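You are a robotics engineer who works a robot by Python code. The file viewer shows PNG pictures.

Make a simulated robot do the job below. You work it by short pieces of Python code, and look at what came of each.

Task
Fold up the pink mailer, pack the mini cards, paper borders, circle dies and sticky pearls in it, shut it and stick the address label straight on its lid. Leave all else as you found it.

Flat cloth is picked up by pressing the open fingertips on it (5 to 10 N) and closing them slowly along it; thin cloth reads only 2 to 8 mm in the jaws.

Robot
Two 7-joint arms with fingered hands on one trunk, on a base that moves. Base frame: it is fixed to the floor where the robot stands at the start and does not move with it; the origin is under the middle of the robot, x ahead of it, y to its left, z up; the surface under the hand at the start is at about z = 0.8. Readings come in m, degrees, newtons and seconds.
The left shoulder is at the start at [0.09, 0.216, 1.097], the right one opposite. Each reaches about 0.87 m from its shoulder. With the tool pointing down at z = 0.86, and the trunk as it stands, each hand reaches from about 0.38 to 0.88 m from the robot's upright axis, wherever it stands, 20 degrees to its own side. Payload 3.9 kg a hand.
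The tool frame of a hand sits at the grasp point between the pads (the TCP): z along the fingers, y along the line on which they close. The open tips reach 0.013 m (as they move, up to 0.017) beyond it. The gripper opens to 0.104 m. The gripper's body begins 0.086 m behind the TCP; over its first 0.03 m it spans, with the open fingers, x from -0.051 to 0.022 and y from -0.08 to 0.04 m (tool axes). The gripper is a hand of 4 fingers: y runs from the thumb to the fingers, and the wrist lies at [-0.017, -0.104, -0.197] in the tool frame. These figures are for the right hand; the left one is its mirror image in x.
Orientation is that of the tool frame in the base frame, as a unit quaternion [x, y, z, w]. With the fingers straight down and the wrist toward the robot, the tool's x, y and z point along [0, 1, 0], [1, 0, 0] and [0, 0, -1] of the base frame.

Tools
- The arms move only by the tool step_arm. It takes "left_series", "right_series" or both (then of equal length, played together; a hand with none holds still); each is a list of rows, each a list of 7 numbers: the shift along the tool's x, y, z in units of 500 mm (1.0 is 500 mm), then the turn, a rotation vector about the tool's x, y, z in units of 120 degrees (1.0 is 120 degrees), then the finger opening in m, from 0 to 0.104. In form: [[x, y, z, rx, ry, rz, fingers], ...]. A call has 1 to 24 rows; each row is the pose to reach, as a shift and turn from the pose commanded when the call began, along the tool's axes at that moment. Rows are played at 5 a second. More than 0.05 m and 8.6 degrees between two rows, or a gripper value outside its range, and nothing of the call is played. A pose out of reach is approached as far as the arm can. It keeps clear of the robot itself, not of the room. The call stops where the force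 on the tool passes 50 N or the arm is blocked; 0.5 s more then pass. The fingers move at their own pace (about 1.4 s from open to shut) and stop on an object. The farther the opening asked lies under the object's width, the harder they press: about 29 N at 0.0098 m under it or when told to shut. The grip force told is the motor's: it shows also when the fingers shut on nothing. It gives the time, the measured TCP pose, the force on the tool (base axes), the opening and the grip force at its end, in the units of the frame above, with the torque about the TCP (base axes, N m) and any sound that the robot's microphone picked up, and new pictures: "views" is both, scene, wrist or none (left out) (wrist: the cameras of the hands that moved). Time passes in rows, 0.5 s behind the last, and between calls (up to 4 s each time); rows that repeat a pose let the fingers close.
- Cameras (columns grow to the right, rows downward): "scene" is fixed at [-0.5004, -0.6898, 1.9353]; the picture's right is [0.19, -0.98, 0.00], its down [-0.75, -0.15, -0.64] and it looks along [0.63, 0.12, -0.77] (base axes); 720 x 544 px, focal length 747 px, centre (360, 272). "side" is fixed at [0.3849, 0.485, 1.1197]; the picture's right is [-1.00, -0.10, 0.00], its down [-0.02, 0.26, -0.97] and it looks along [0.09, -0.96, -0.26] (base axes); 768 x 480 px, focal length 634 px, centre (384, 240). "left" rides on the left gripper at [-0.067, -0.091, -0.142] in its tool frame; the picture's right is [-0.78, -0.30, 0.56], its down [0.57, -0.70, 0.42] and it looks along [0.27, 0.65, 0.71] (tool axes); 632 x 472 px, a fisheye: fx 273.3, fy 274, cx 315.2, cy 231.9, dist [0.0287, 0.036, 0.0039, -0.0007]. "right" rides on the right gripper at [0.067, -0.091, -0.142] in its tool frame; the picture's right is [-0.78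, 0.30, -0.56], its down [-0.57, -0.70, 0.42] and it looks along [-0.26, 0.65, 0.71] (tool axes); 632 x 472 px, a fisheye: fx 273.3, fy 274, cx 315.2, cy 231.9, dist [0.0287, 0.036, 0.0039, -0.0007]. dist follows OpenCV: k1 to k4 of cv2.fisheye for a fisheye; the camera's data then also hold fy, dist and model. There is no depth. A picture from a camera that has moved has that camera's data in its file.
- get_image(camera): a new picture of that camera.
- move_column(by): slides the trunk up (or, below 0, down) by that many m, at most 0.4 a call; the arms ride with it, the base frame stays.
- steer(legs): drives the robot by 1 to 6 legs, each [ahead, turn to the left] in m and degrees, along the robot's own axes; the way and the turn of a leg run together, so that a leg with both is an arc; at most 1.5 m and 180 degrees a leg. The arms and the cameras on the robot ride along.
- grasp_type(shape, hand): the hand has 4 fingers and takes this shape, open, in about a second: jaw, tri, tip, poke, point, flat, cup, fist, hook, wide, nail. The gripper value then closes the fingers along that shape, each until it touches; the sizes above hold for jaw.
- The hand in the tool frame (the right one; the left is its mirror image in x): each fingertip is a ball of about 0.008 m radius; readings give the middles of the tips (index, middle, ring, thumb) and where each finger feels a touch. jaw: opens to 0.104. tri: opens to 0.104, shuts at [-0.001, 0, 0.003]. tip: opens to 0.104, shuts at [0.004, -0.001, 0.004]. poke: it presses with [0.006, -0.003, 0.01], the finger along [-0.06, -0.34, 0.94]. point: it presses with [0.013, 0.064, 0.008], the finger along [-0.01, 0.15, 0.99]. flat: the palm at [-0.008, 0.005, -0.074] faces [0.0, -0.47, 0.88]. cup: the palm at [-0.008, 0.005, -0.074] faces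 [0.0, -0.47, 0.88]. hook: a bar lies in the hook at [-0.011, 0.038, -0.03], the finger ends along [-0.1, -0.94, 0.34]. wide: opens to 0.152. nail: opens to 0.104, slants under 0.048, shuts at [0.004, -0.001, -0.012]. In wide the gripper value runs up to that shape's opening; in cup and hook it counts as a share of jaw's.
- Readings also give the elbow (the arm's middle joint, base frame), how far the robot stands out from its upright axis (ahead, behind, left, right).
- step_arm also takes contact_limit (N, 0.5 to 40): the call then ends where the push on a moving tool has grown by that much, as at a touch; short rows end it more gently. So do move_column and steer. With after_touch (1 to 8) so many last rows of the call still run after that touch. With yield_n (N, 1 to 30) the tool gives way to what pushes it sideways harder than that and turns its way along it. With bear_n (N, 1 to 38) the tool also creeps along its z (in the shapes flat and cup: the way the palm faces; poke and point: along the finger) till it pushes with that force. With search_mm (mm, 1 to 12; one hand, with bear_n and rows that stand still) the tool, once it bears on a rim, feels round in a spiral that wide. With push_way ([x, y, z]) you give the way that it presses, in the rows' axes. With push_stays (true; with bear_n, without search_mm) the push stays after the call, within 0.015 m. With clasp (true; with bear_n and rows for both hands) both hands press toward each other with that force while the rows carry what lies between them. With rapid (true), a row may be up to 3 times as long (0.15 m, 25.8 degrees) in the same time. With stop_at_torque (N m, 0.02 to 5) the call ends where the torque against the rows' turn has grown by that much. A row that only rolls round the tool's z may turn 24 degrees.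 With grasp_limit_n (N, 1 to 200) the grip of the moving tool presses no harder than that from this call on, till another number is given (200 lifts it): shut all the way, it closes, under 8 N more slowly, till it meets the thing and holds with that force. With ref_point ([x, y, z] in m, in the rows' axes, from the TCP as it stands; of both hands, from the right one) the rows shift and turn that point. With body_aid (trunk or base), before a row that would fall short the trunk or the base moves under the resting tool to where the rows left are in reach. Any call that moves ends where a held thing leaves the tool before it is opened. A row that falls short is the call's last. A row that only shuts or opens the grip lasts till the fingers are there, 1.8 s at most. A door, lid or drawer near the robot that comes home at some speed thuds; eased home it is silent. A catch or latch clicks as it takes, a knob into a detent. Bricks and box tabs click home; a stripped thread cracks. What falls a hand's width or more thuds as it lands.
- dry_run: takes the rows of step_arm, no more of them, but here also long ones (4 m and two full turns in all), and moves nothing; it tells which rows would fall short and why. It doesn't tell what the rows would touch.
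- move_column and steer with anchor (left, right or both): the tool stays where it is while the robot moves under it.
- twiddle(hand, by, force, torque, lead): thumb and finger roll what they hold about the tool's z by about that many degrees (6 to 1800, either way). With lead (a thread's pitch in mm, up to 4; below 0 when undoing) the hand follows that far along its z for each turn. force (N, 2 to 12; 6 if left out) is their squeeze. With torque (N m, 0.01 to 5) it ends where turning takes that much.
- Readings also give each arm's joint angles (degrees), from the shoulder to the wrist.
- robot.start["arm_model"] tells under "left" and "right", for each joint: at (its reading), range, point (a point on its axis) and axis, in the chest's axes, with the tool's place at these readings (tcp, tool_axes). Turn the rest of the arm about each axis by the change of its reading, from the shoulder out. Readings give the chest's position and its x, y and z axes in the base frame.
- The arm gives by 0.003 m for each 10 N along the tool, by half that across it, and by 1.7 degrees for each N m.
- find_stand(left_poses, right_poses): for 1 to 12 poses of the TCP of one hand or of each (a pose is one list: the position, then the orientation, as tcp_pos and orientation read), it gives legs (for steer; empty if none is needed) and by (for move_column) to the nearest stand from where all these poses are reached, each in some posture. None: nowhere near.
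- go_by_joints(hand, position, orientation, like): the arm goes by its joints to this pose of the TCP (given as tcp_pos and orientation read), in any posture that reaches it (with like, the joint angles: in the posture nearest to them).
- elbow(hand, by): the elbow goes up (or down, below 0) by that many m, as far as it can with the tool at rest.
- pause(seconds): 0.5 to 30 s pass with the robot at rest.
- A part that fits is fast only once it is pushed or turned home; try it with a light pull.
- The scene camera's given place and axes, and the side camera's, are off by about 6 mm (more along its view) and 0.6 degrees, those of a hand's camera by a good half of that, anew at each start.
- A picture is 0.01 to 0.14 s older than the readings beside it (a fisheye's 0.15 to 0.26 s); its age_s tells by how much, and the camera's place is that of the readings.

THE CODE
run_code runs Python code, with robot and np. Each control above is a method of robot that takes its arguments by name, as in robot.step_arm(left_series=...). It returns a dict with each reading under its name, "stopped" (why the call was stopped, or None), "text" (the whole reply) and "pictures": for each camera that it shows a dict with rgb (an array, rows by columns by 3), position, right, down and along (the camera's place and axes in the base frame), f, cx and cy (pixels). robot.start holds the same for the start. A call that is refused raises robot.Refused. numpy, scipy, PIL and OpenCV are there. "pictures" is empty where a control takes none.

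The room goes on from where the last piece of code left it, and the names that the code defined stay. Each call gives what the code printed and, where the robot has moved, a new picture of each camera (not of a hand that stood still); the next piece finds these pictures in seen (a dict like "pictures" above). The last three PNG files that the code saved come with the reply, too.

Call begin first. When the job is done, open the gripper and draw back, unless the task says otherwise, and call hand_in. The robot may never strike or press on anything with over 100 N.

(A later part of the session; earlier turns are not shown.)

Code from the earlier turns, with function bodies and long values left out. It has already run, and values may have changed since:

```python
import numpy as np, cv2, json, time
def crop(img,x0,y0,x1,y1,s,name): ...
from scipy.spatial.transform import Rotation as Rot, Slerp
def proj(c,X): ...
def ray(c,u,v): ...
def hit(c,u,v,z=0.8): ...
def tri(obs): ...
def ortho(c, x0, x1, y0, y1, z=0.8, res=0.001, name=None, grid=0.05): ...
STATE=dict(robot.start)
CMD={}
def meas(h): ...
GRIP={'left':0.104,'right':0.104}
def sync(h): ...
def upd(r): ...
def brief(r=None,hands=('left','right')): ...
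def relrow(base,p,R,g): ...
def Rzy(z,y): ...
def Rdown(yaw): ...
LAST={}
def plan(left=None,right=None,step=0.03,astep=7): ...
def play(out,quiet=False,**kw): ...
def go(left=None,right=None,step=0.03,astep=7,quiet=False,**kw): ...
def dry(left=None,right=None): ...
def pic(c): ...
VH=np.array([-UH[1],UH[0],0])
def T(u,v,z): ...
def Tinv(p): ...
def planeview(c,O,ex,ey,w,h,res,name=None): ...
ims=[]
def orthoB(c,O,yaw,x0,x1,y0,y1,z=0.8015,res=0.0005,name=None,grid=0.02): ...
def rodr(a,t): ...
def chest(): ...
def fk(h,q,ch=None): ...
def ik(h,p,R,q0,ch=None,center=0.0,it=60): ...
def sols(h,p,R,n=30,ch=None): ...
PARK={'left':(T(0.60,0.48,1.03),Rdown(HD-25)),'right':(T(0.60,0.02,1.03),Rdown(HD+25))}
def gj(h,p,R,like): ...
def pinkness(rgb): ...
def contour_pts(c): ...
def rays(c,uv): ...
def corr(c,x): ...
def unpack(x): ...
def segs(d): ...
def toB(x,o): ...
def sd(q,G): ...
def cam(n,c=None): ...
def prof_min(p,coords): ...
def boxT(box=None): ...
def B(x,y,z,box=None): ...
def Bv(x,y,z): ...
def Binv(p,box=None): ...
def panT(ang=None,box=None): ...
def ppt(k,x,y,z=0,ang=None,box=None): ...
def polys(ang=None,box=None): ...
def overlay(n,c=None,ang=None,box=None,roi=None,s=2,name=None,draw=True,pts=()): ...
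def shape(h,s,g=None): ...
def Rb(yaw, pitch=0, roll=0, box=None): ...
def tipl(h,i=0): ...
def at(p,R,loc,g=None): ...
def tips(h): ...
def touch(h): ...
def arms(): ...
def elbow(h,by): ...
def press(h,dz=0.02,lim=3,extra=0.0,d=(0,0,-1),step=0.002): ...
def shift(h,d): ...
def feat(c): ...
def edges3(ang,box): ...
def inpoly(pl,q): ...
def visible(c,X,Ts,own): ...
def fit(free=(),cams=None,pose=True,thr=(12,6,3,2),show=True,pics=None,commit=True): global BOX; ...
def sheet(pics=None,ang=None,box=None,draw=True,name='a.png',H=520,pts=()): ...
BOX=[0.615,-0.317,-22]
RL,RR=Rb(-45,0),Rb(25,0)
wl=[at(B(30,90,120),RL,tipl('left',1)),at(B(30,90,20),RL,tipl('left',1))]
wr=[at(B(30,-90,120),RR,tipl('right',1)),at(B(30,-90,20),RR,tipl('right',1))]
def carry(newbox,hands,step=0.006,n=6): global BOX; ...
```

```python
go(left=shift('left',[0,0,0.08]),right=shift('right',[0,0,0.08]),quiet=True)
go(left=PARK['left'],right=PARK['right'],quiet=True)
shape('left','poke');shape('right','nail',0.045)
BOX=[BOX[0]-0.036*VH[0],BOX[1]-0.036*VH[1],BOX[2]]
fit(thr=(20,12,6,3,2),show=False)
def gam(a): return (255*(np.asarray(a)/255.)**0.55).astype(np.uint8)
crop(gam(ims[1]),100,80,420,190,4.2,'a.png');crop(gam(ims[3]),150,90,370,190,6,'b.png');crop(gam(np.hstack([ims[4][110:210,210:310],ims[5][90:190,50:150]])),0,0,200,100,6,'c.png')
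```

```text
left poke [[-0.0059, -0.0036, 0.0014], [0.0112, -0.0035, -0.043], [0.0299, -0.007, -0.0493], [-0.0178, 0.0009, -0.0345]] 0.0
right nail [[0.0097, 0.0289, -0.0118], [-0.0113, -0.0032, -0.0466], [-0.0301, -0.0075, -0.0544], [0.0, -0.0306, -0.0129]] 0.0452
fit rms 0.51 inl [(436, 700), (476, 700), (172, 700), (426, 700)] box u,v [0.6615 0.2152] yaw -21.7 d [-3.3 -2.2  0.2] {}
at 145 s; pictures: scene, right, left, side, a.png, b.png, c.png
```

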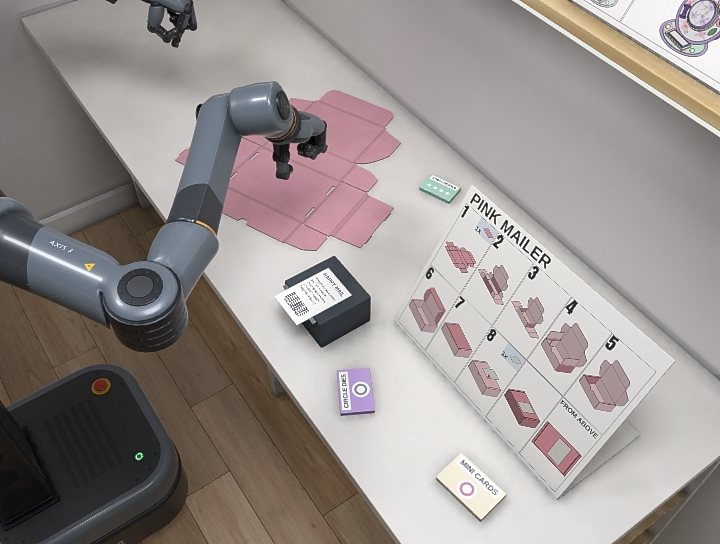

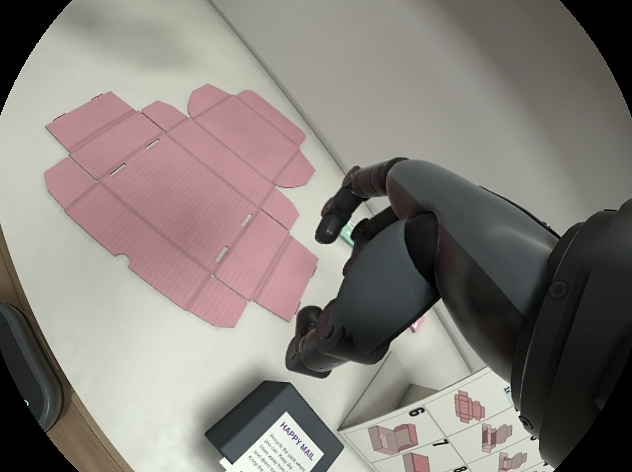

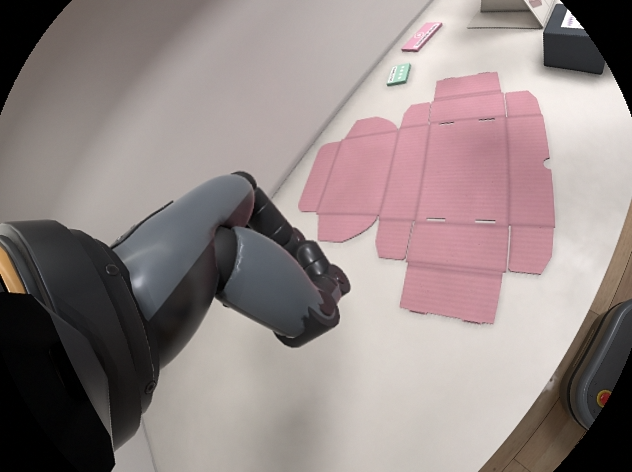

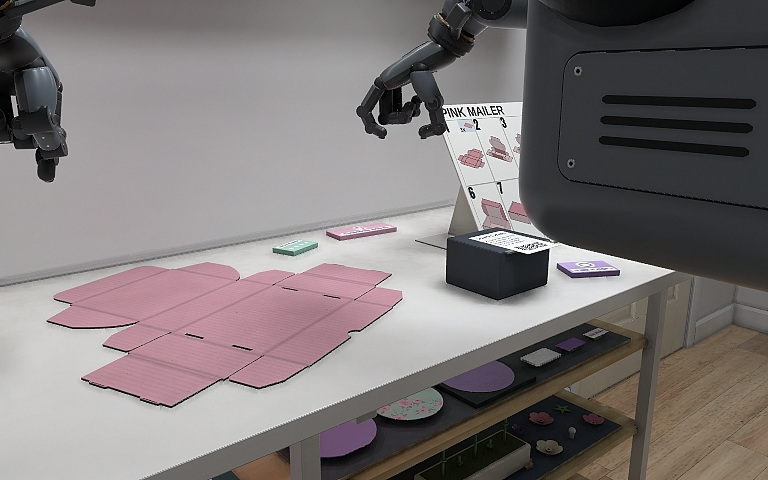

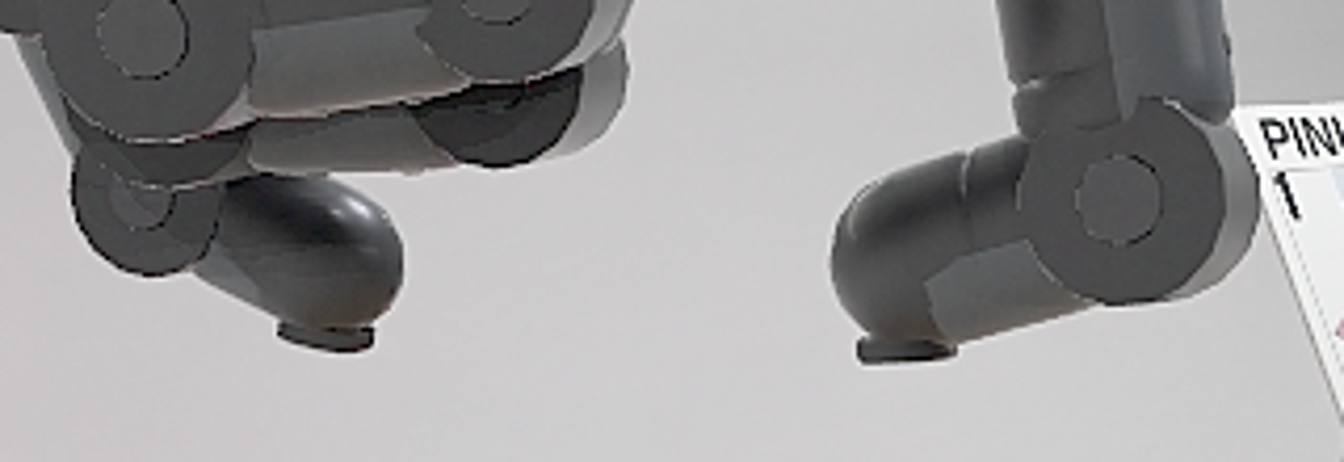

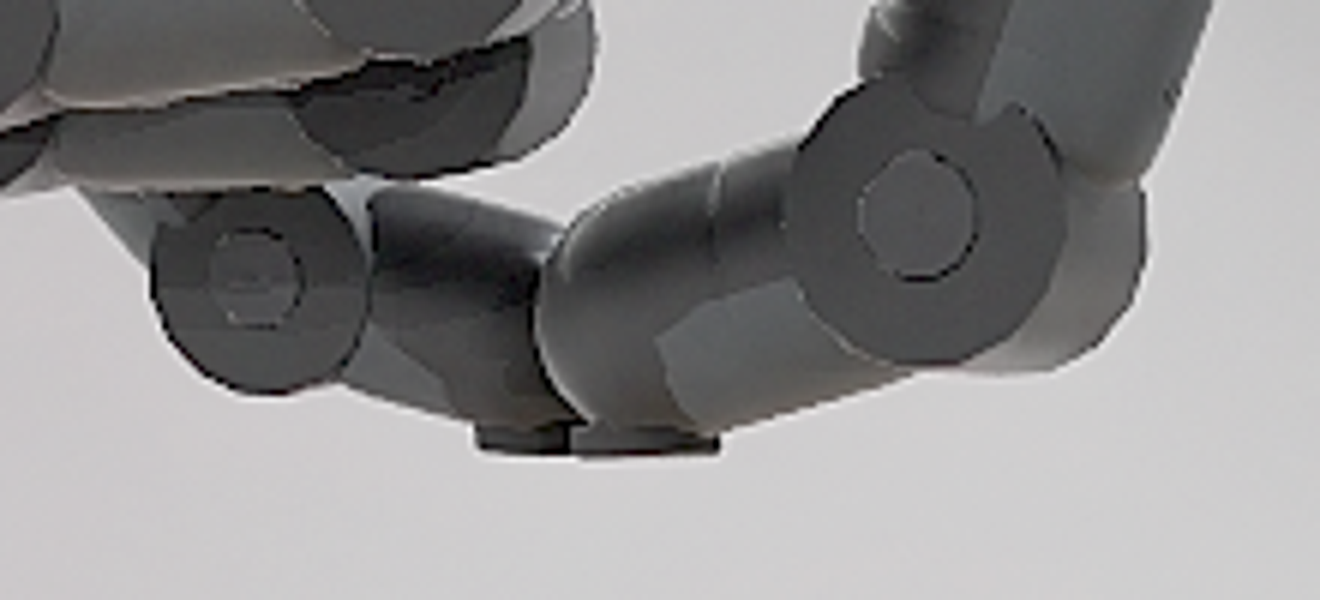

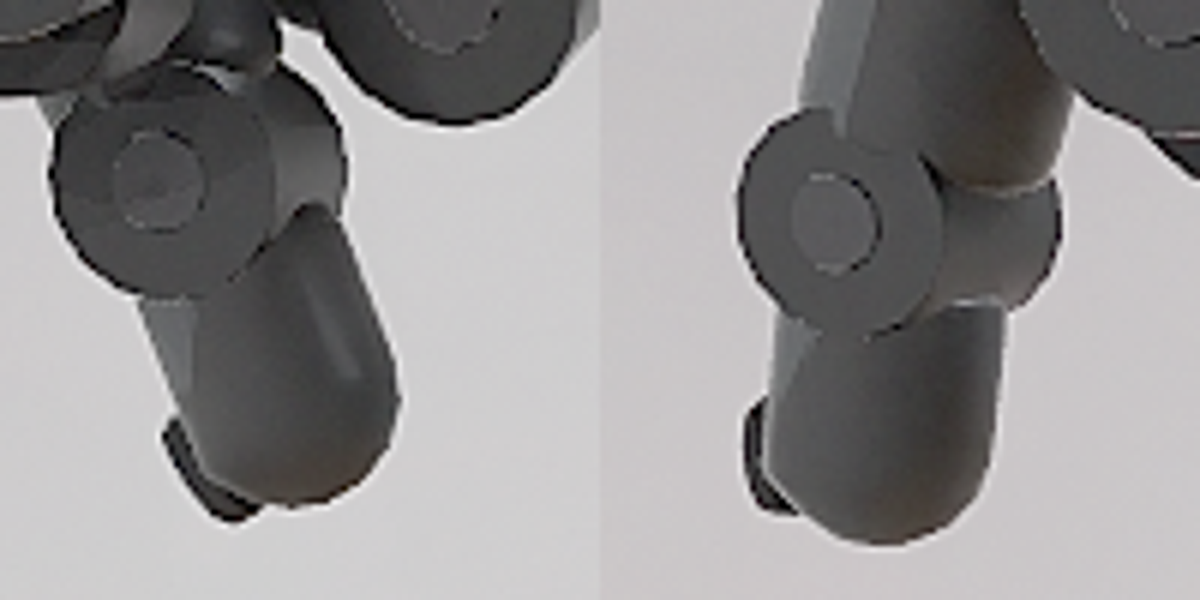

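```python
shape('left','nail',0.045)
w=(T(0.50,0.40,1.06),Rdown(-15));print(dry(left=w)['text'][:100])
go(left=w)
ims2=[]
for g in (0.047,0.055,0.062,0.07,0.08,0.09):
    go(left=[(None,None,g)]*3,quiet=True);print(g,STATE['left_fingertips'][0],STATE['left_fingertips'][3],STATE['left_opening'])
    c=cam('side');u,v=proj(c,meas('left')[0]).astype(int);ims2.append(gam(c['rgb'][v-70:v+20,u-90:u+90]))
crop(np.vstack([np.hstack(ims2[i:i+2]) for i in (0,2,4)]),0,0,360,270,3.8,'a.png')
```

```text
left nail [[-0.0098, 0.0285, -0.0105], [0.0109, -0.0036, -0.046], [0.0304, -0.0066, -0.0542], [0.0004, -0.0309, -0.0127]] 0.0447
every row is in reach
left fingertips at the last pose, as now bent (base frame): [[0.663, -0.08, 1.
left p [ 0.6372 -0.0627  1.0599] F [0.2, 0.9, -0.6] T [0.03, 0.03, 0.0] open 0.0452 gf 0.0
0.047 [-0.0105, 0.0301, -0.0121] [0.0, -0.0321, -0.0131] 0.0465
0.055 [-0.0099, 0.0342, -0.0071] [0.0001, -0.0368, -0.0074] 0.0551
0.062 [-0.0099, 0.0369, -0.0022] [0.0, -0.0399, -0.0033] 0.0618
0.07 [-0.0113, 0.0418, 0.0028] [0.0004, -0.0443, 0.0018] 0.0706
0.08 [-0.011, 0.0477, 0.0034] [0.0002, -0.05, 0.0036] 0.0796
0.09 [-0.012, 0.0513, 0.0046] [0.0009, -0.0546, 0.0039] 0.0886
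at 156 s; pictures: scene, left, side, a.png
```

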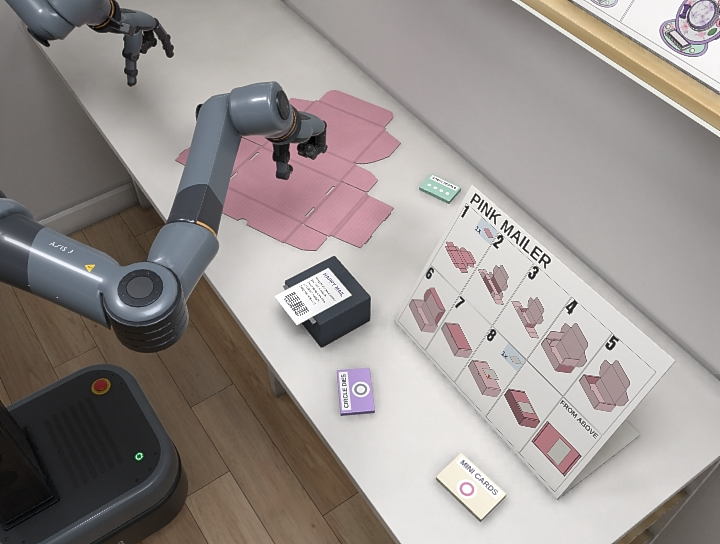

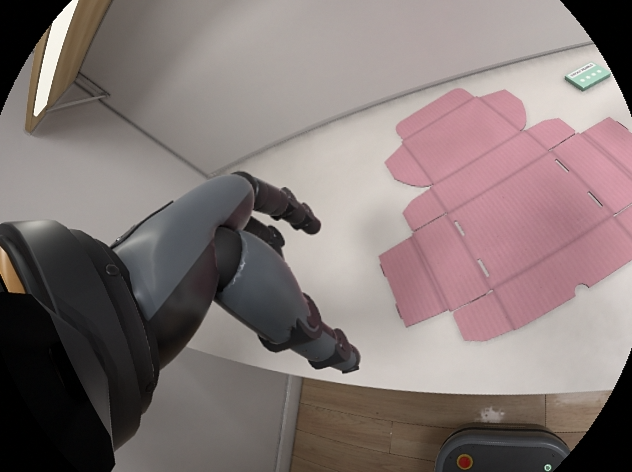

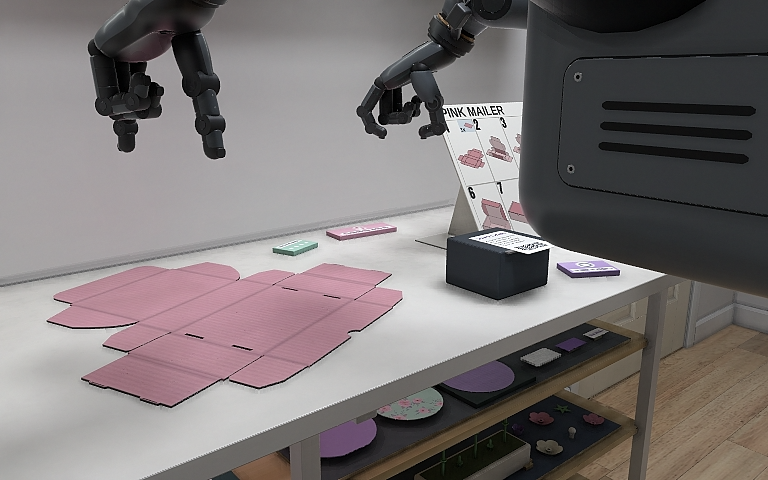

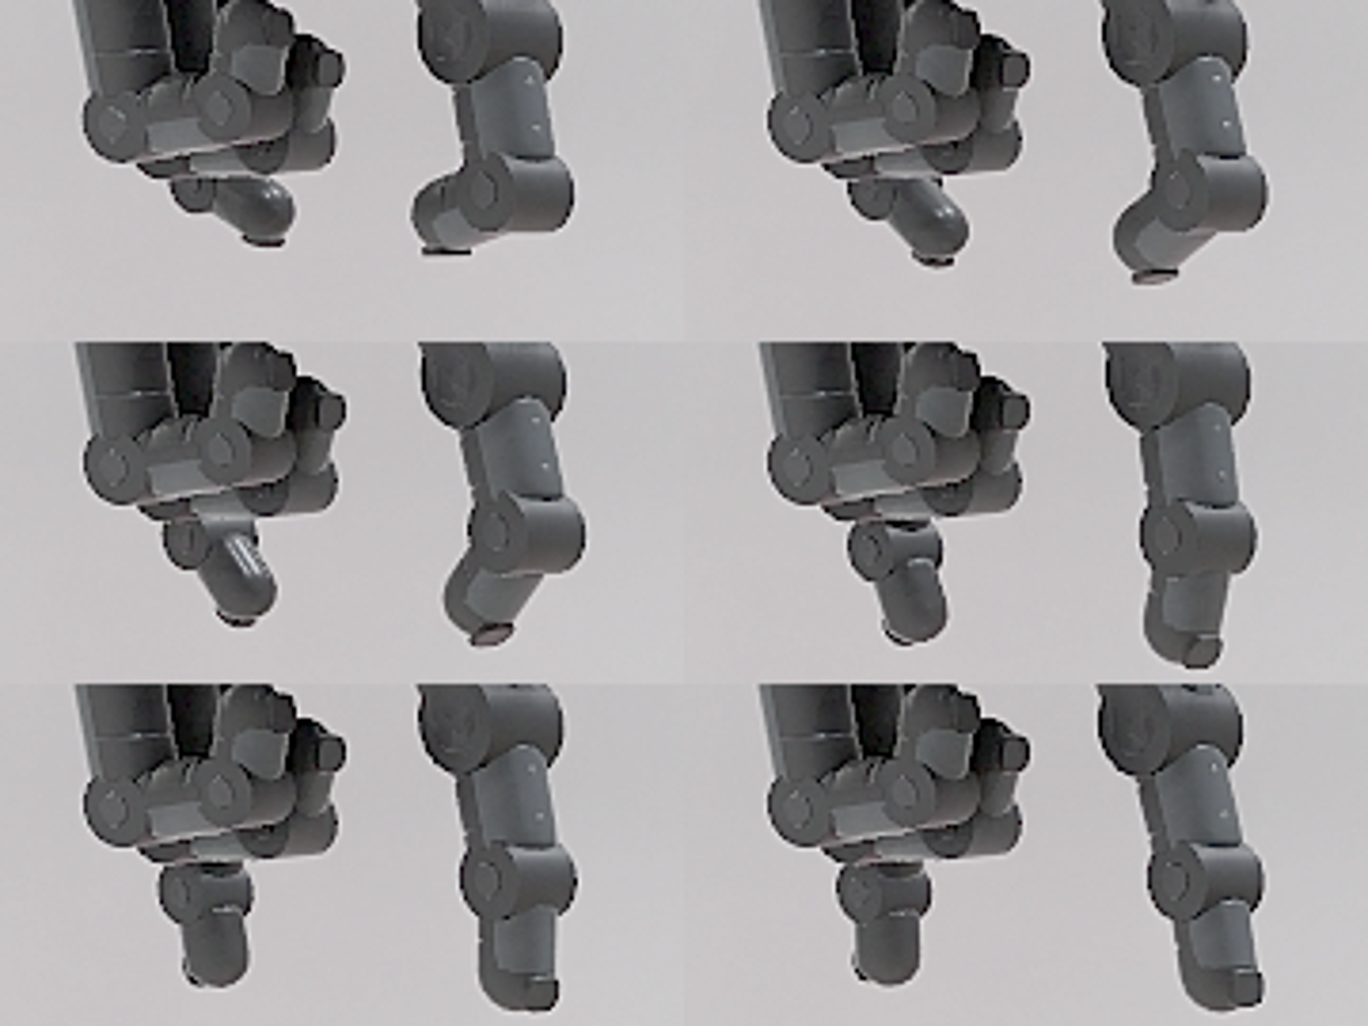

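```python
shape('left','poke')
POKE={'left':np.array([-0.0065,-0.002,0.002]),'right':np.array([0.0065,-0.002,0.003])}
RL=Rb(-85,10)
go(right=[(None,None,0.055)]*3,quiet=True);print(STATE['right_fingertips'])
RR=Rb(0,10);TH=tipl('right',3)
wl=[at(B(-10,55,110),RL,POKE['left']),at(B(-10,55,20),RL,POKE['left'])]
wr=[at(B(-155,-45,110),RR,TH),at(B(-155,-45,18),RR,TH)]
print(dry(left=wl,right=wr)['text'][:100])
go(left=wl,right=wr,quiet=True)
press('left',0.016,4,0.002);press('right',0.016,2,0.0005);print(tips('right'));arms()
```

```text
left poke [[-0.006, -0.0063, 0.0011], [0.0111, -0.003, -0.0407], [0.0303, -0.008, -0.0476], [-0.0178, 0.0022, -0.0339]] 0.0
[[0.0092, 0.0335, -0.0067], [-0.0113, -0.0032, -0.0466], [-0.0301, -0.0075, -0.0544], [0.0, -0.0362, -0.0079]]
every row is in reach
left fingertips at the last pose, as now bent (base frame): [[0.639, -0.242, 0
left contact F [0.8, 4.5, 10.1] tip [-10.6  49.2  11. ] touch [[-14.9, 45.0, 3.0], None, None, None]
right contact F [-0.3, -0.7, 2.0] tip [-84.7 -36.7  17.7] touch [None, None, None, [-149.8, -41.4, -1.6]]
[[ -84.7  -36.7   17.7]
 [-127.4  -57.3   51.1]
 [-132.8  -76.2   58.1]
 [-153.6  -46.4    7.5]]
left [81.8, 41.7, -120.1, 79.0, 35.3, 11.4, 56.8] elbow [0.368 0.563 1.198]
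right [25.8, 50.7, -58.1, 108.3, 12.5, -43.6, 52.6] elbow [ 0.206 -0.184  1.038]
chest z 1.205
at 168 s; pictures: scene, right, left, side
```

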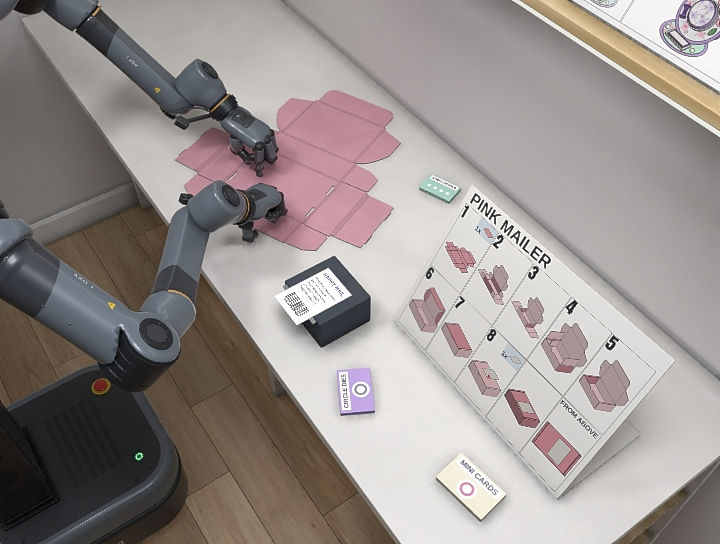

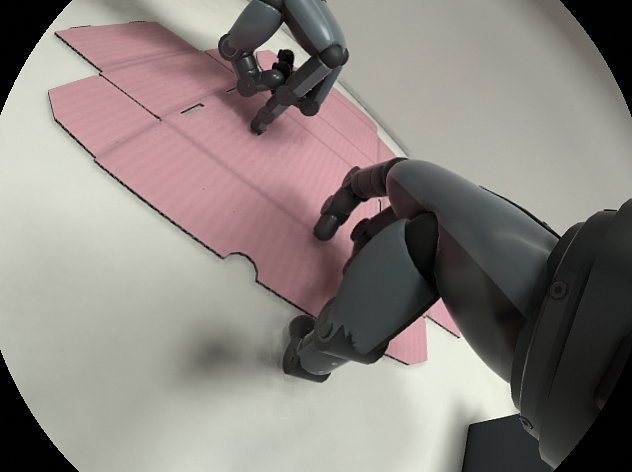

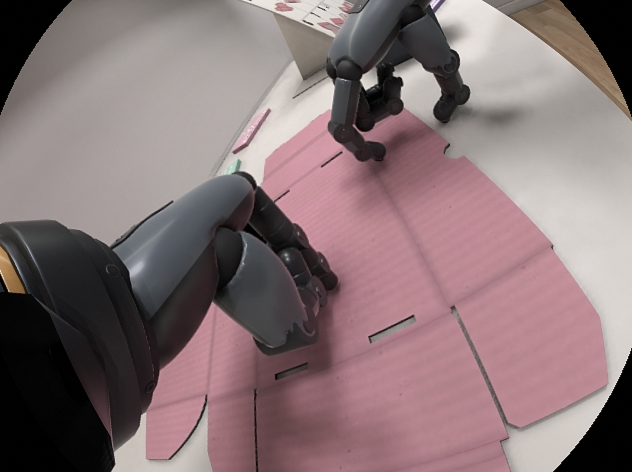

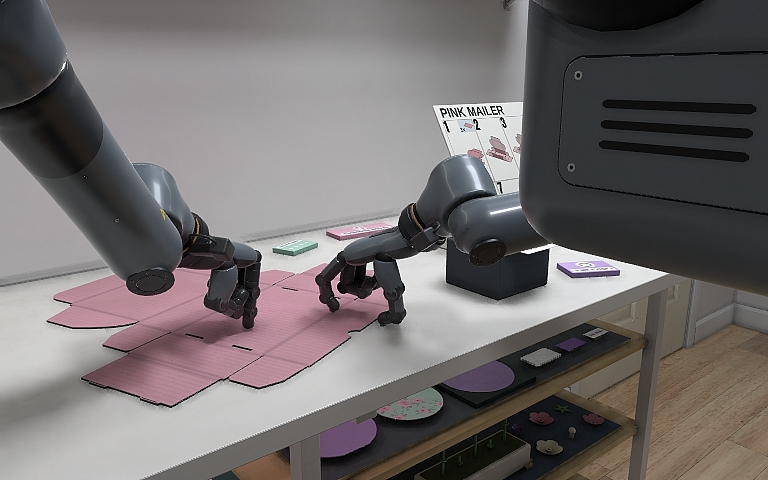

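```python
def FB(h): return (boxT()[:3,:3].T@np.array(STATE[h+'_contact_force'])).round(1)
for d in (0.008,0.004,0.003,0.003):
    r=go(right=shift('right',Bv(d,0,0)),step=0.002,quiet=True)
    print(tips('right')[3],FB('right'),touch('right'),'L',FB('left'))
crop(gam(pic('left')['rgb']),380,60,520,200,5,'a.png')
```

```text
[-146.3  -47.    11. ] [0.  0.5 2. ] [None, None, None, [-141.2, -41.4, 1.5]] L [-0.5  0.4 -0.2]
[-143.5  -46.1    9.4] [-0.9  0.3  3.4] [None, None, None, [-139.7, -41.4, 0.2]] L [-0.3 -0.6  0.5]
[-141.5  -46.1    7.6] [-1.3 -1.3  1.9] [None, None, None, [-137.6, -41.6, -1.3]] L [ 0.9  0.  -0.1]
[-137.9  -45.3    8.6] [-1.7 -0.4  2.3] [None, None, None, [-133.7, -43.0, -0.5]] L [-0.3  0.7 -0.1]
at 171 s; pictures: scene, right, side, a.png
```

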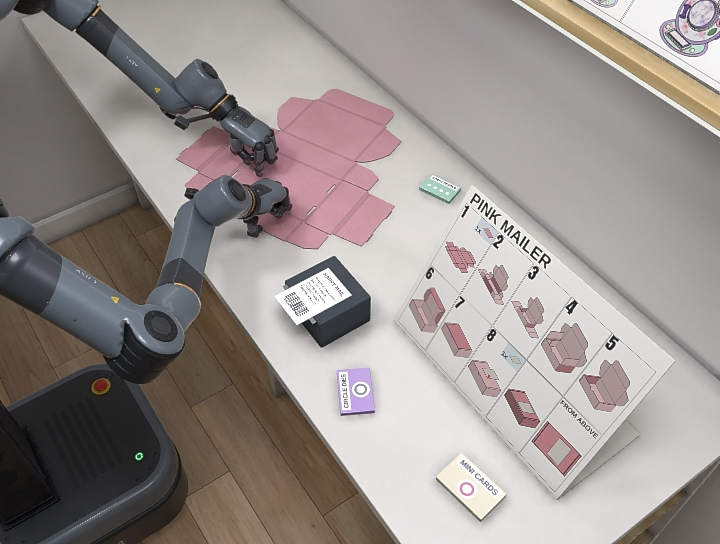

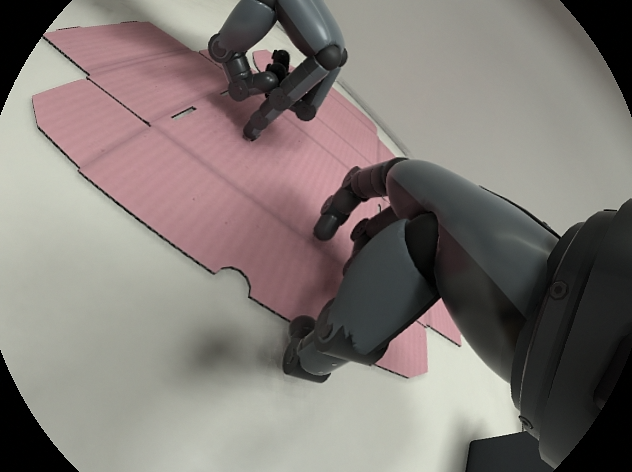

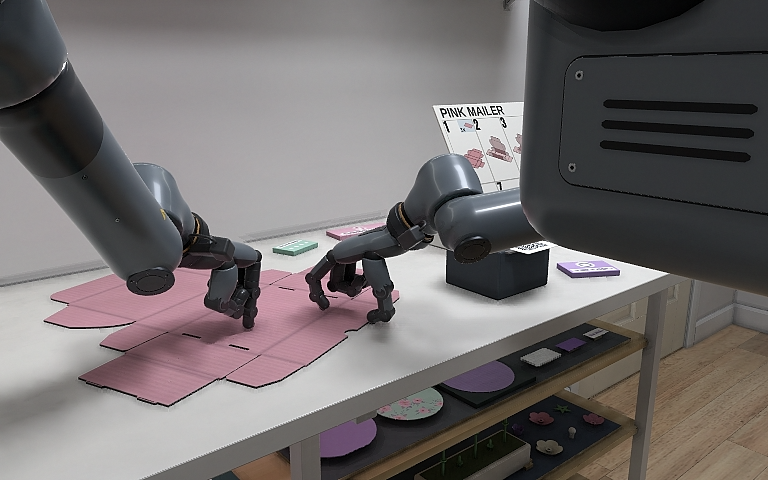

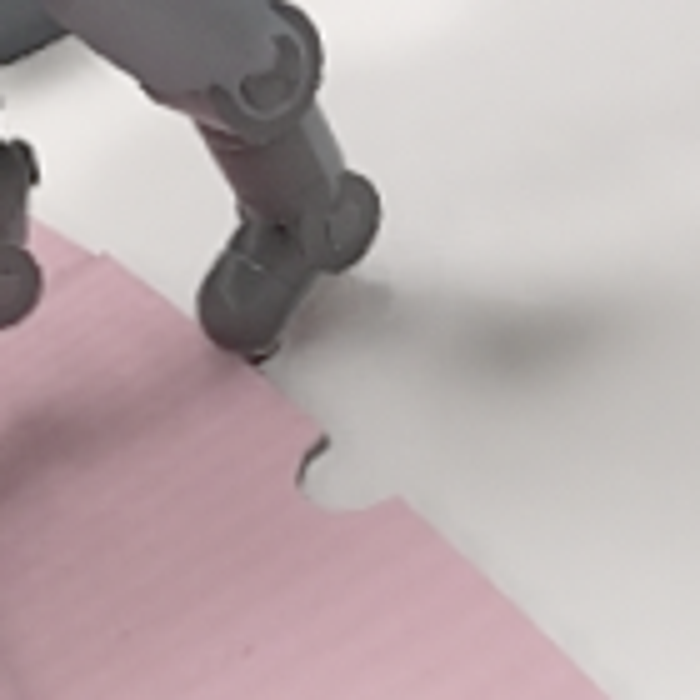

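```python
def hold(h,n=10,rows=10,d=(0,0,-1)):
    R=CMD[h][1];pw=[float(x) for x in R.inv().apply(np.array(d,float))]
    r=upd(robot.step_arm(**{h+'_series':[[0,0,0,0,0,0,GRIP[h]]]*rows},bear_n=n,push_way=pw,push_stays=True));LAST['r']=r;sync(h)
    print('hold',h,FB(h),tips(h)[0],touch(h),r['stopped']);return r
go(right=shift('right',Bv(-0.006,0,0)),step=0.002,quiet=True)
r=hold('left',12);print(r['text'][-400:])
fit(show=False,thr=(6,3,2))
for d in (0.004,0.003,0.003,0.003):
    r=go(right=shift('right',Bv(d,0,0)),step=0.0015,quiet=True)
    print(tips('right')[3],FB('right'),touch('right'),'L',FB('left'))
crop(gam(pic('left')['rgb']),380,60,520,200,5,'a.png')
```

```text
hold left [-0.1  1.7 12. ] [-9.2 51.3 10.1] [[-13.0, 46.8, 3.5], None, None, None] None
1, -58.2, 106.2, 13.5, -43.6, 51.8]
right_elbow: [0.0349, -0.2739, 1.0335]
left joints allow a turn about the tool's z of: [50.0, -170.0]
trunk travel left (down, up): [-0.658, 0.282]
robot x, y, heading: [0.1653, 0.1683, -44.7]
stands out: [0.684, 0.241, 0.406, 0.488]
chest position: [0.1696, 0.1691, 1.2054]
chest axes: [[0.7119, -0.7023, 0.0017], [0.7023, 0.7119, -0.0002], [-0.001, 0.0013, 1.0]]
fit rms 0.92 inl [(376, 700), (393, 700), (188, 700), (455, 700)] box u,v [0.6641 0.217 ] yaw -21.3 d [ 3.2 -0.5  0.4] {}
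[-143.7  -45.5   10.3] [-0.4 -0.1  1.4] [None, None, None, [-139.1, -40.9, 1.4]] L [ 0.4  2.3 11.6]
[-141.9  -44.9   10.2] [-1.8  0.5  2.7] [None, None, None, [-137.6, -40.3, 0.1]] L [ 1.1  2.8 12.4]
[-140.9  -45.8   10. ] [-4.3  0.   1.5] [None, None, None, [-136.0, -48.7, 1.1]] L [ 1.4  3.2 12.3]
[-137.6  -45.1    9. ] [-5.  -1.   0.5] [None, None, None, [-130.9, -49.3, 1.9]] L [ 1.5  3.6 12. ]
at 178 s; pictures: scene, right, side, a.png
```

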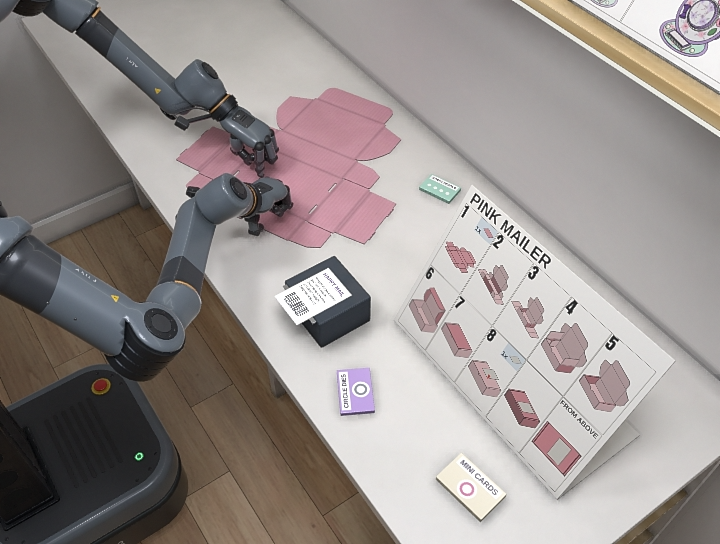

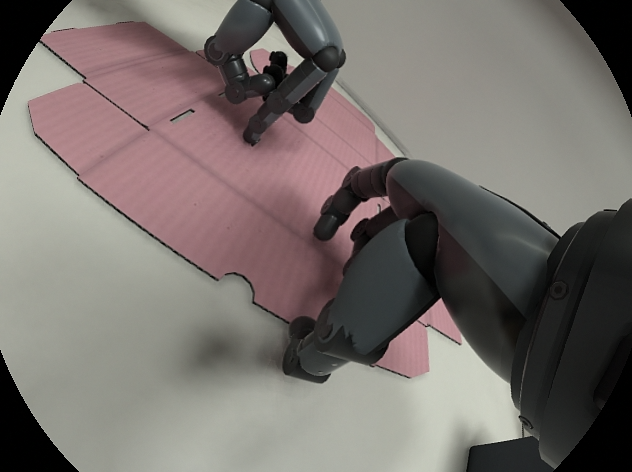

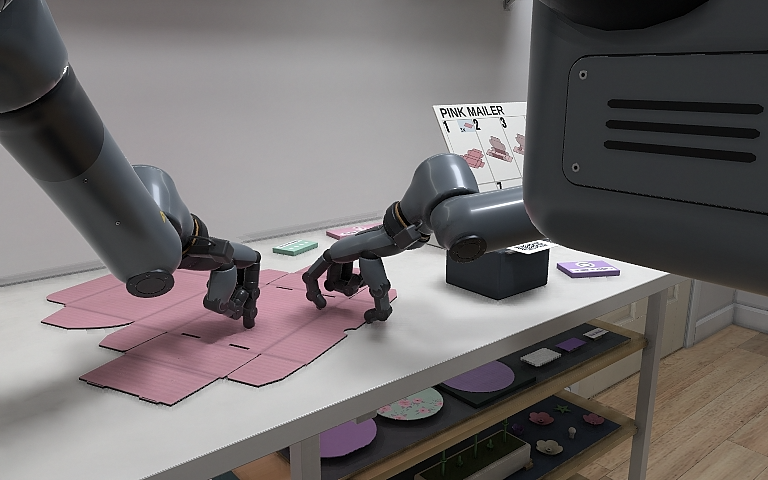

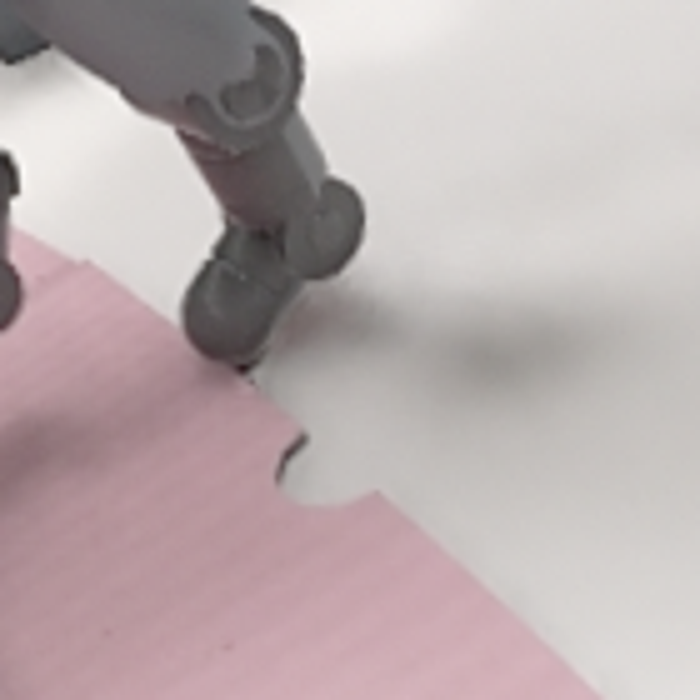

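```python
for dx,dz in ((0.001,0.003),(0.001,0.004),(0.0015,0.005)):
    r=go(right=shift('right',Bv(dx,0,dz)),step=0.002,quiet=True)
    print(tips('right')[3],FB('right'),touch('right'),'L',FB('left'))
fit(['F'],thr=(8,5,3,2))
```

```text
[-134.9  -45.3   12.4] [-5.4 -2.1 -0.5] [None, None, None, [-132.0, -50.3, 5.4]] L [ 2.   2.6 11.9]
[-129.4  -46.3   15.5] [-0.3 -0.   0.3] None L [ 2.7  2.2 12.8]
[-127.6  -44.5   19.7] [-0.3 -0.4  0.8] None L [ 1.9  1.4 12.8]
fit rms 0.93 inl [(440, 700), (432, 700), (177, 700), (477, 700)] box u,v [0.6704 0.2165] yaw -19.3 d [ 4.2 -4.7  2. ] {'F': (3.1, 0.1)}
at 182 s; pictures: scene, right, side, a.png
```

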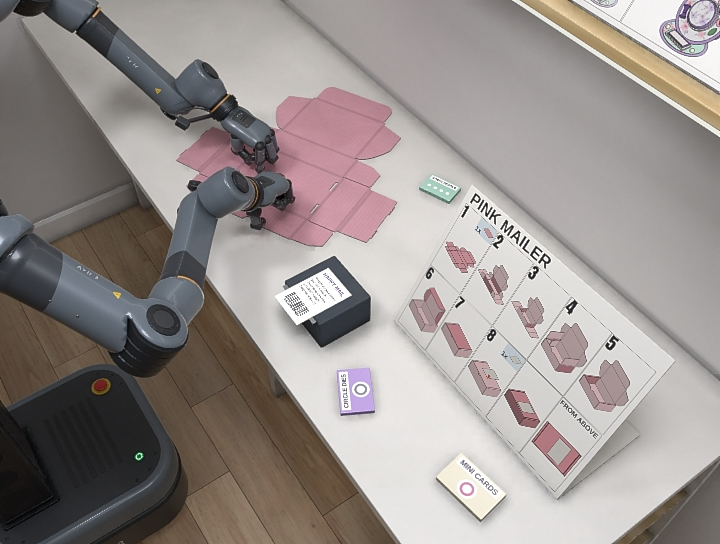

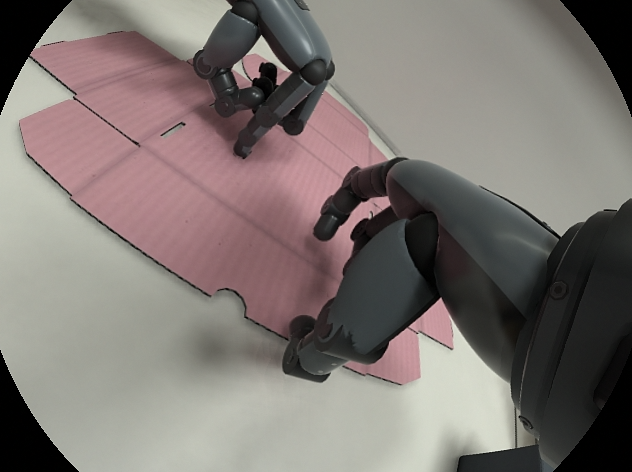

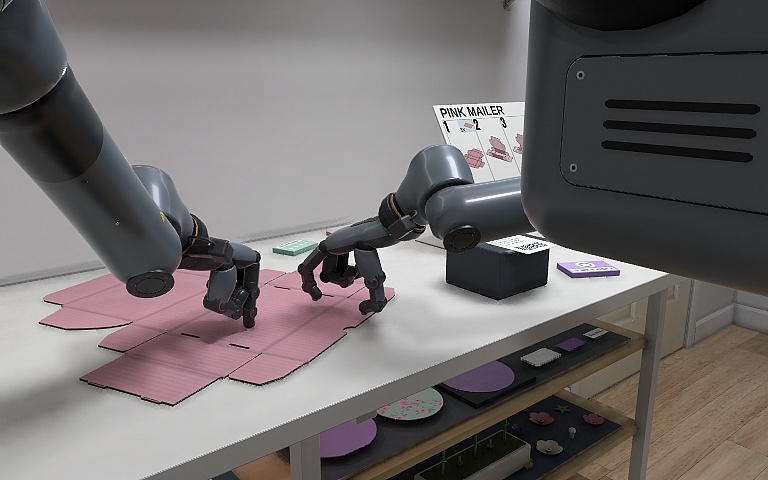

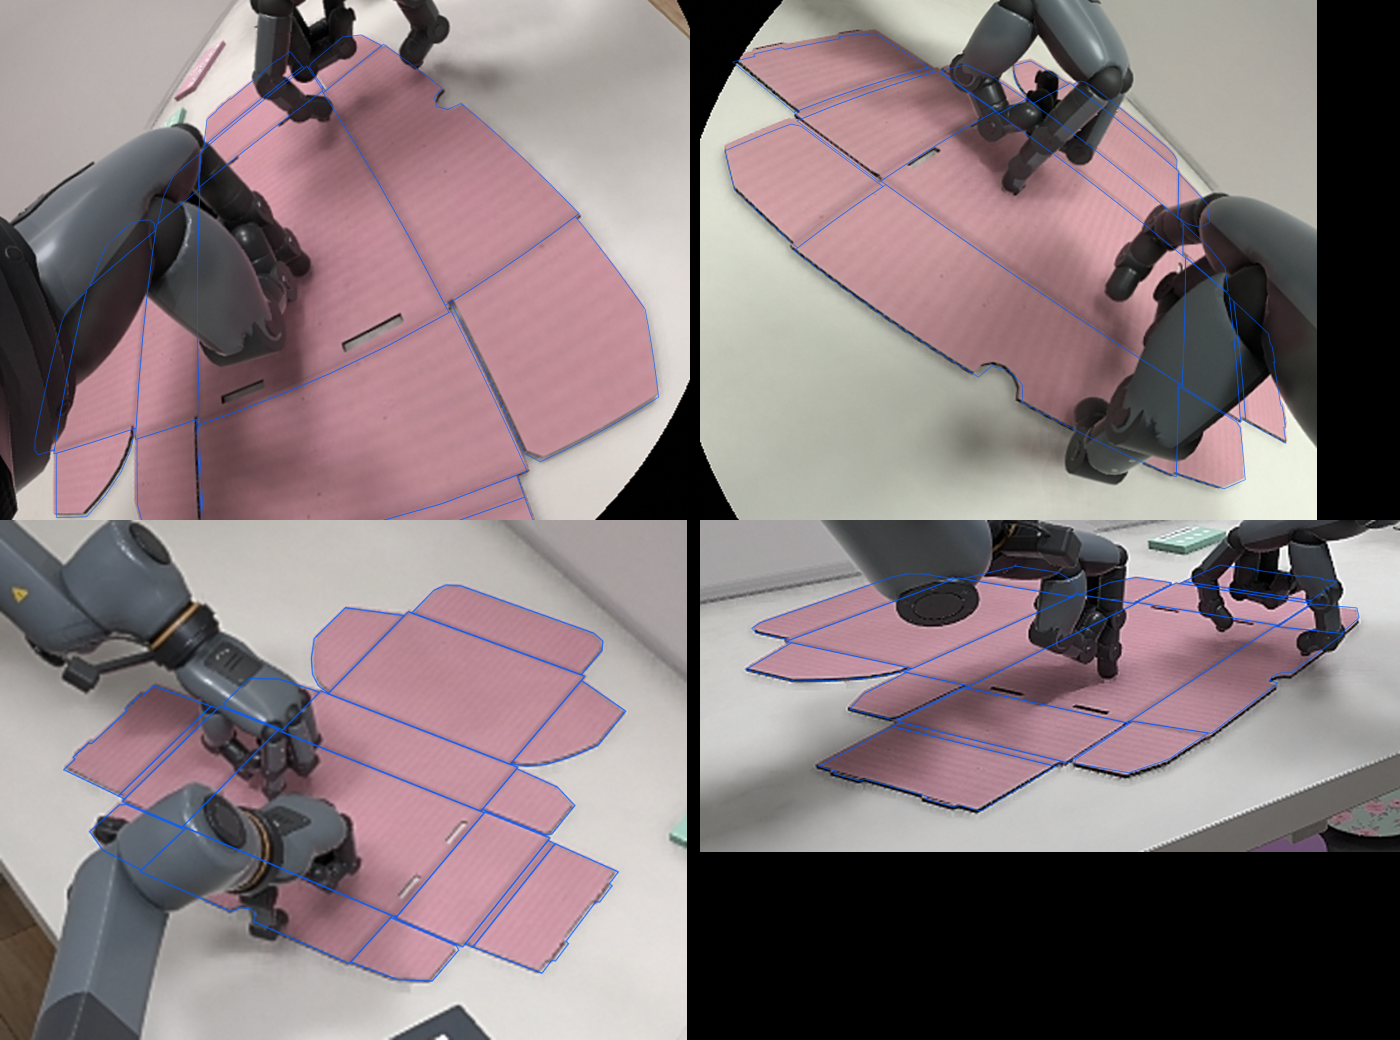

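```python
RR=Rb(0,12);TH=np.array([0,-0.0362,-0.0079])
go(right=[at(B(-158,-40,22),RR,TH),at(B(-155,24,22),RR,TH),at(B(-155,24,10.5),RR,TH)],step=0.015,quiet=True)
print(tips('right')[3],FB('right'),touch('right'))
for x_ in (-146,-142,-139,-137):
    go(right=at(B(x_,24,10.5),RR,TH),step=0.002,quiet=True);print(tips('right')[3],FB('right'),touch('right'),'L',FB('left'))
    if FB('right')[0]<-3.2: break
p0=CMD['right'][0]
go(right=[(p0+Bv(0.0015,0,0.005),None),(p0+Bv(0.003,0,0.012),None),(p0+Bv(0.006,0,0.02),None)],quiet=True);print(tips('right')[3],FB('right'),touch('right'),'L',FB('left'))
fit(['F'],thr=(12,8,5,3,2))
```

```text
[-154.3   24.7   10.8] [-0.   0.4  0. ] None
[-145.3   23.4   10.7] [ 0.4 -0.6  0.4] None L [ 2.4  0.4 12.4]
[-142.8   24.2   11.8] [-0.2 -0.2  0.5] None L [ 2.7  0.7 12. ]
[-140.7   23.3   11.4] [-3.1  0.6 -0.5] [None, None, None, [-135.3, 17.6, 4.1]] L [ 3.1  0.3 10.5]
[-140.4   24.6   10.4] [-6.1 -0.1  0.4] [None, None, None, [-134.9, 19.9, 3.0]] L [ 3.5 -0.  11.5]
[-131.2   24.2   31.6] [0.4 0.3 0.1] None L [ 2.3  0.4 11.7]
fit rms 0.94 inl [(353, 700), (421, 700), (184, 700), (477, 700)] box u,v [0.6702 0.2177] yaw -19.4 d [ 0.6  0.9 -0.1] {'F': (2.5, 0.1)}
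at 188 s; pictures: scene, right, side, a.png
```

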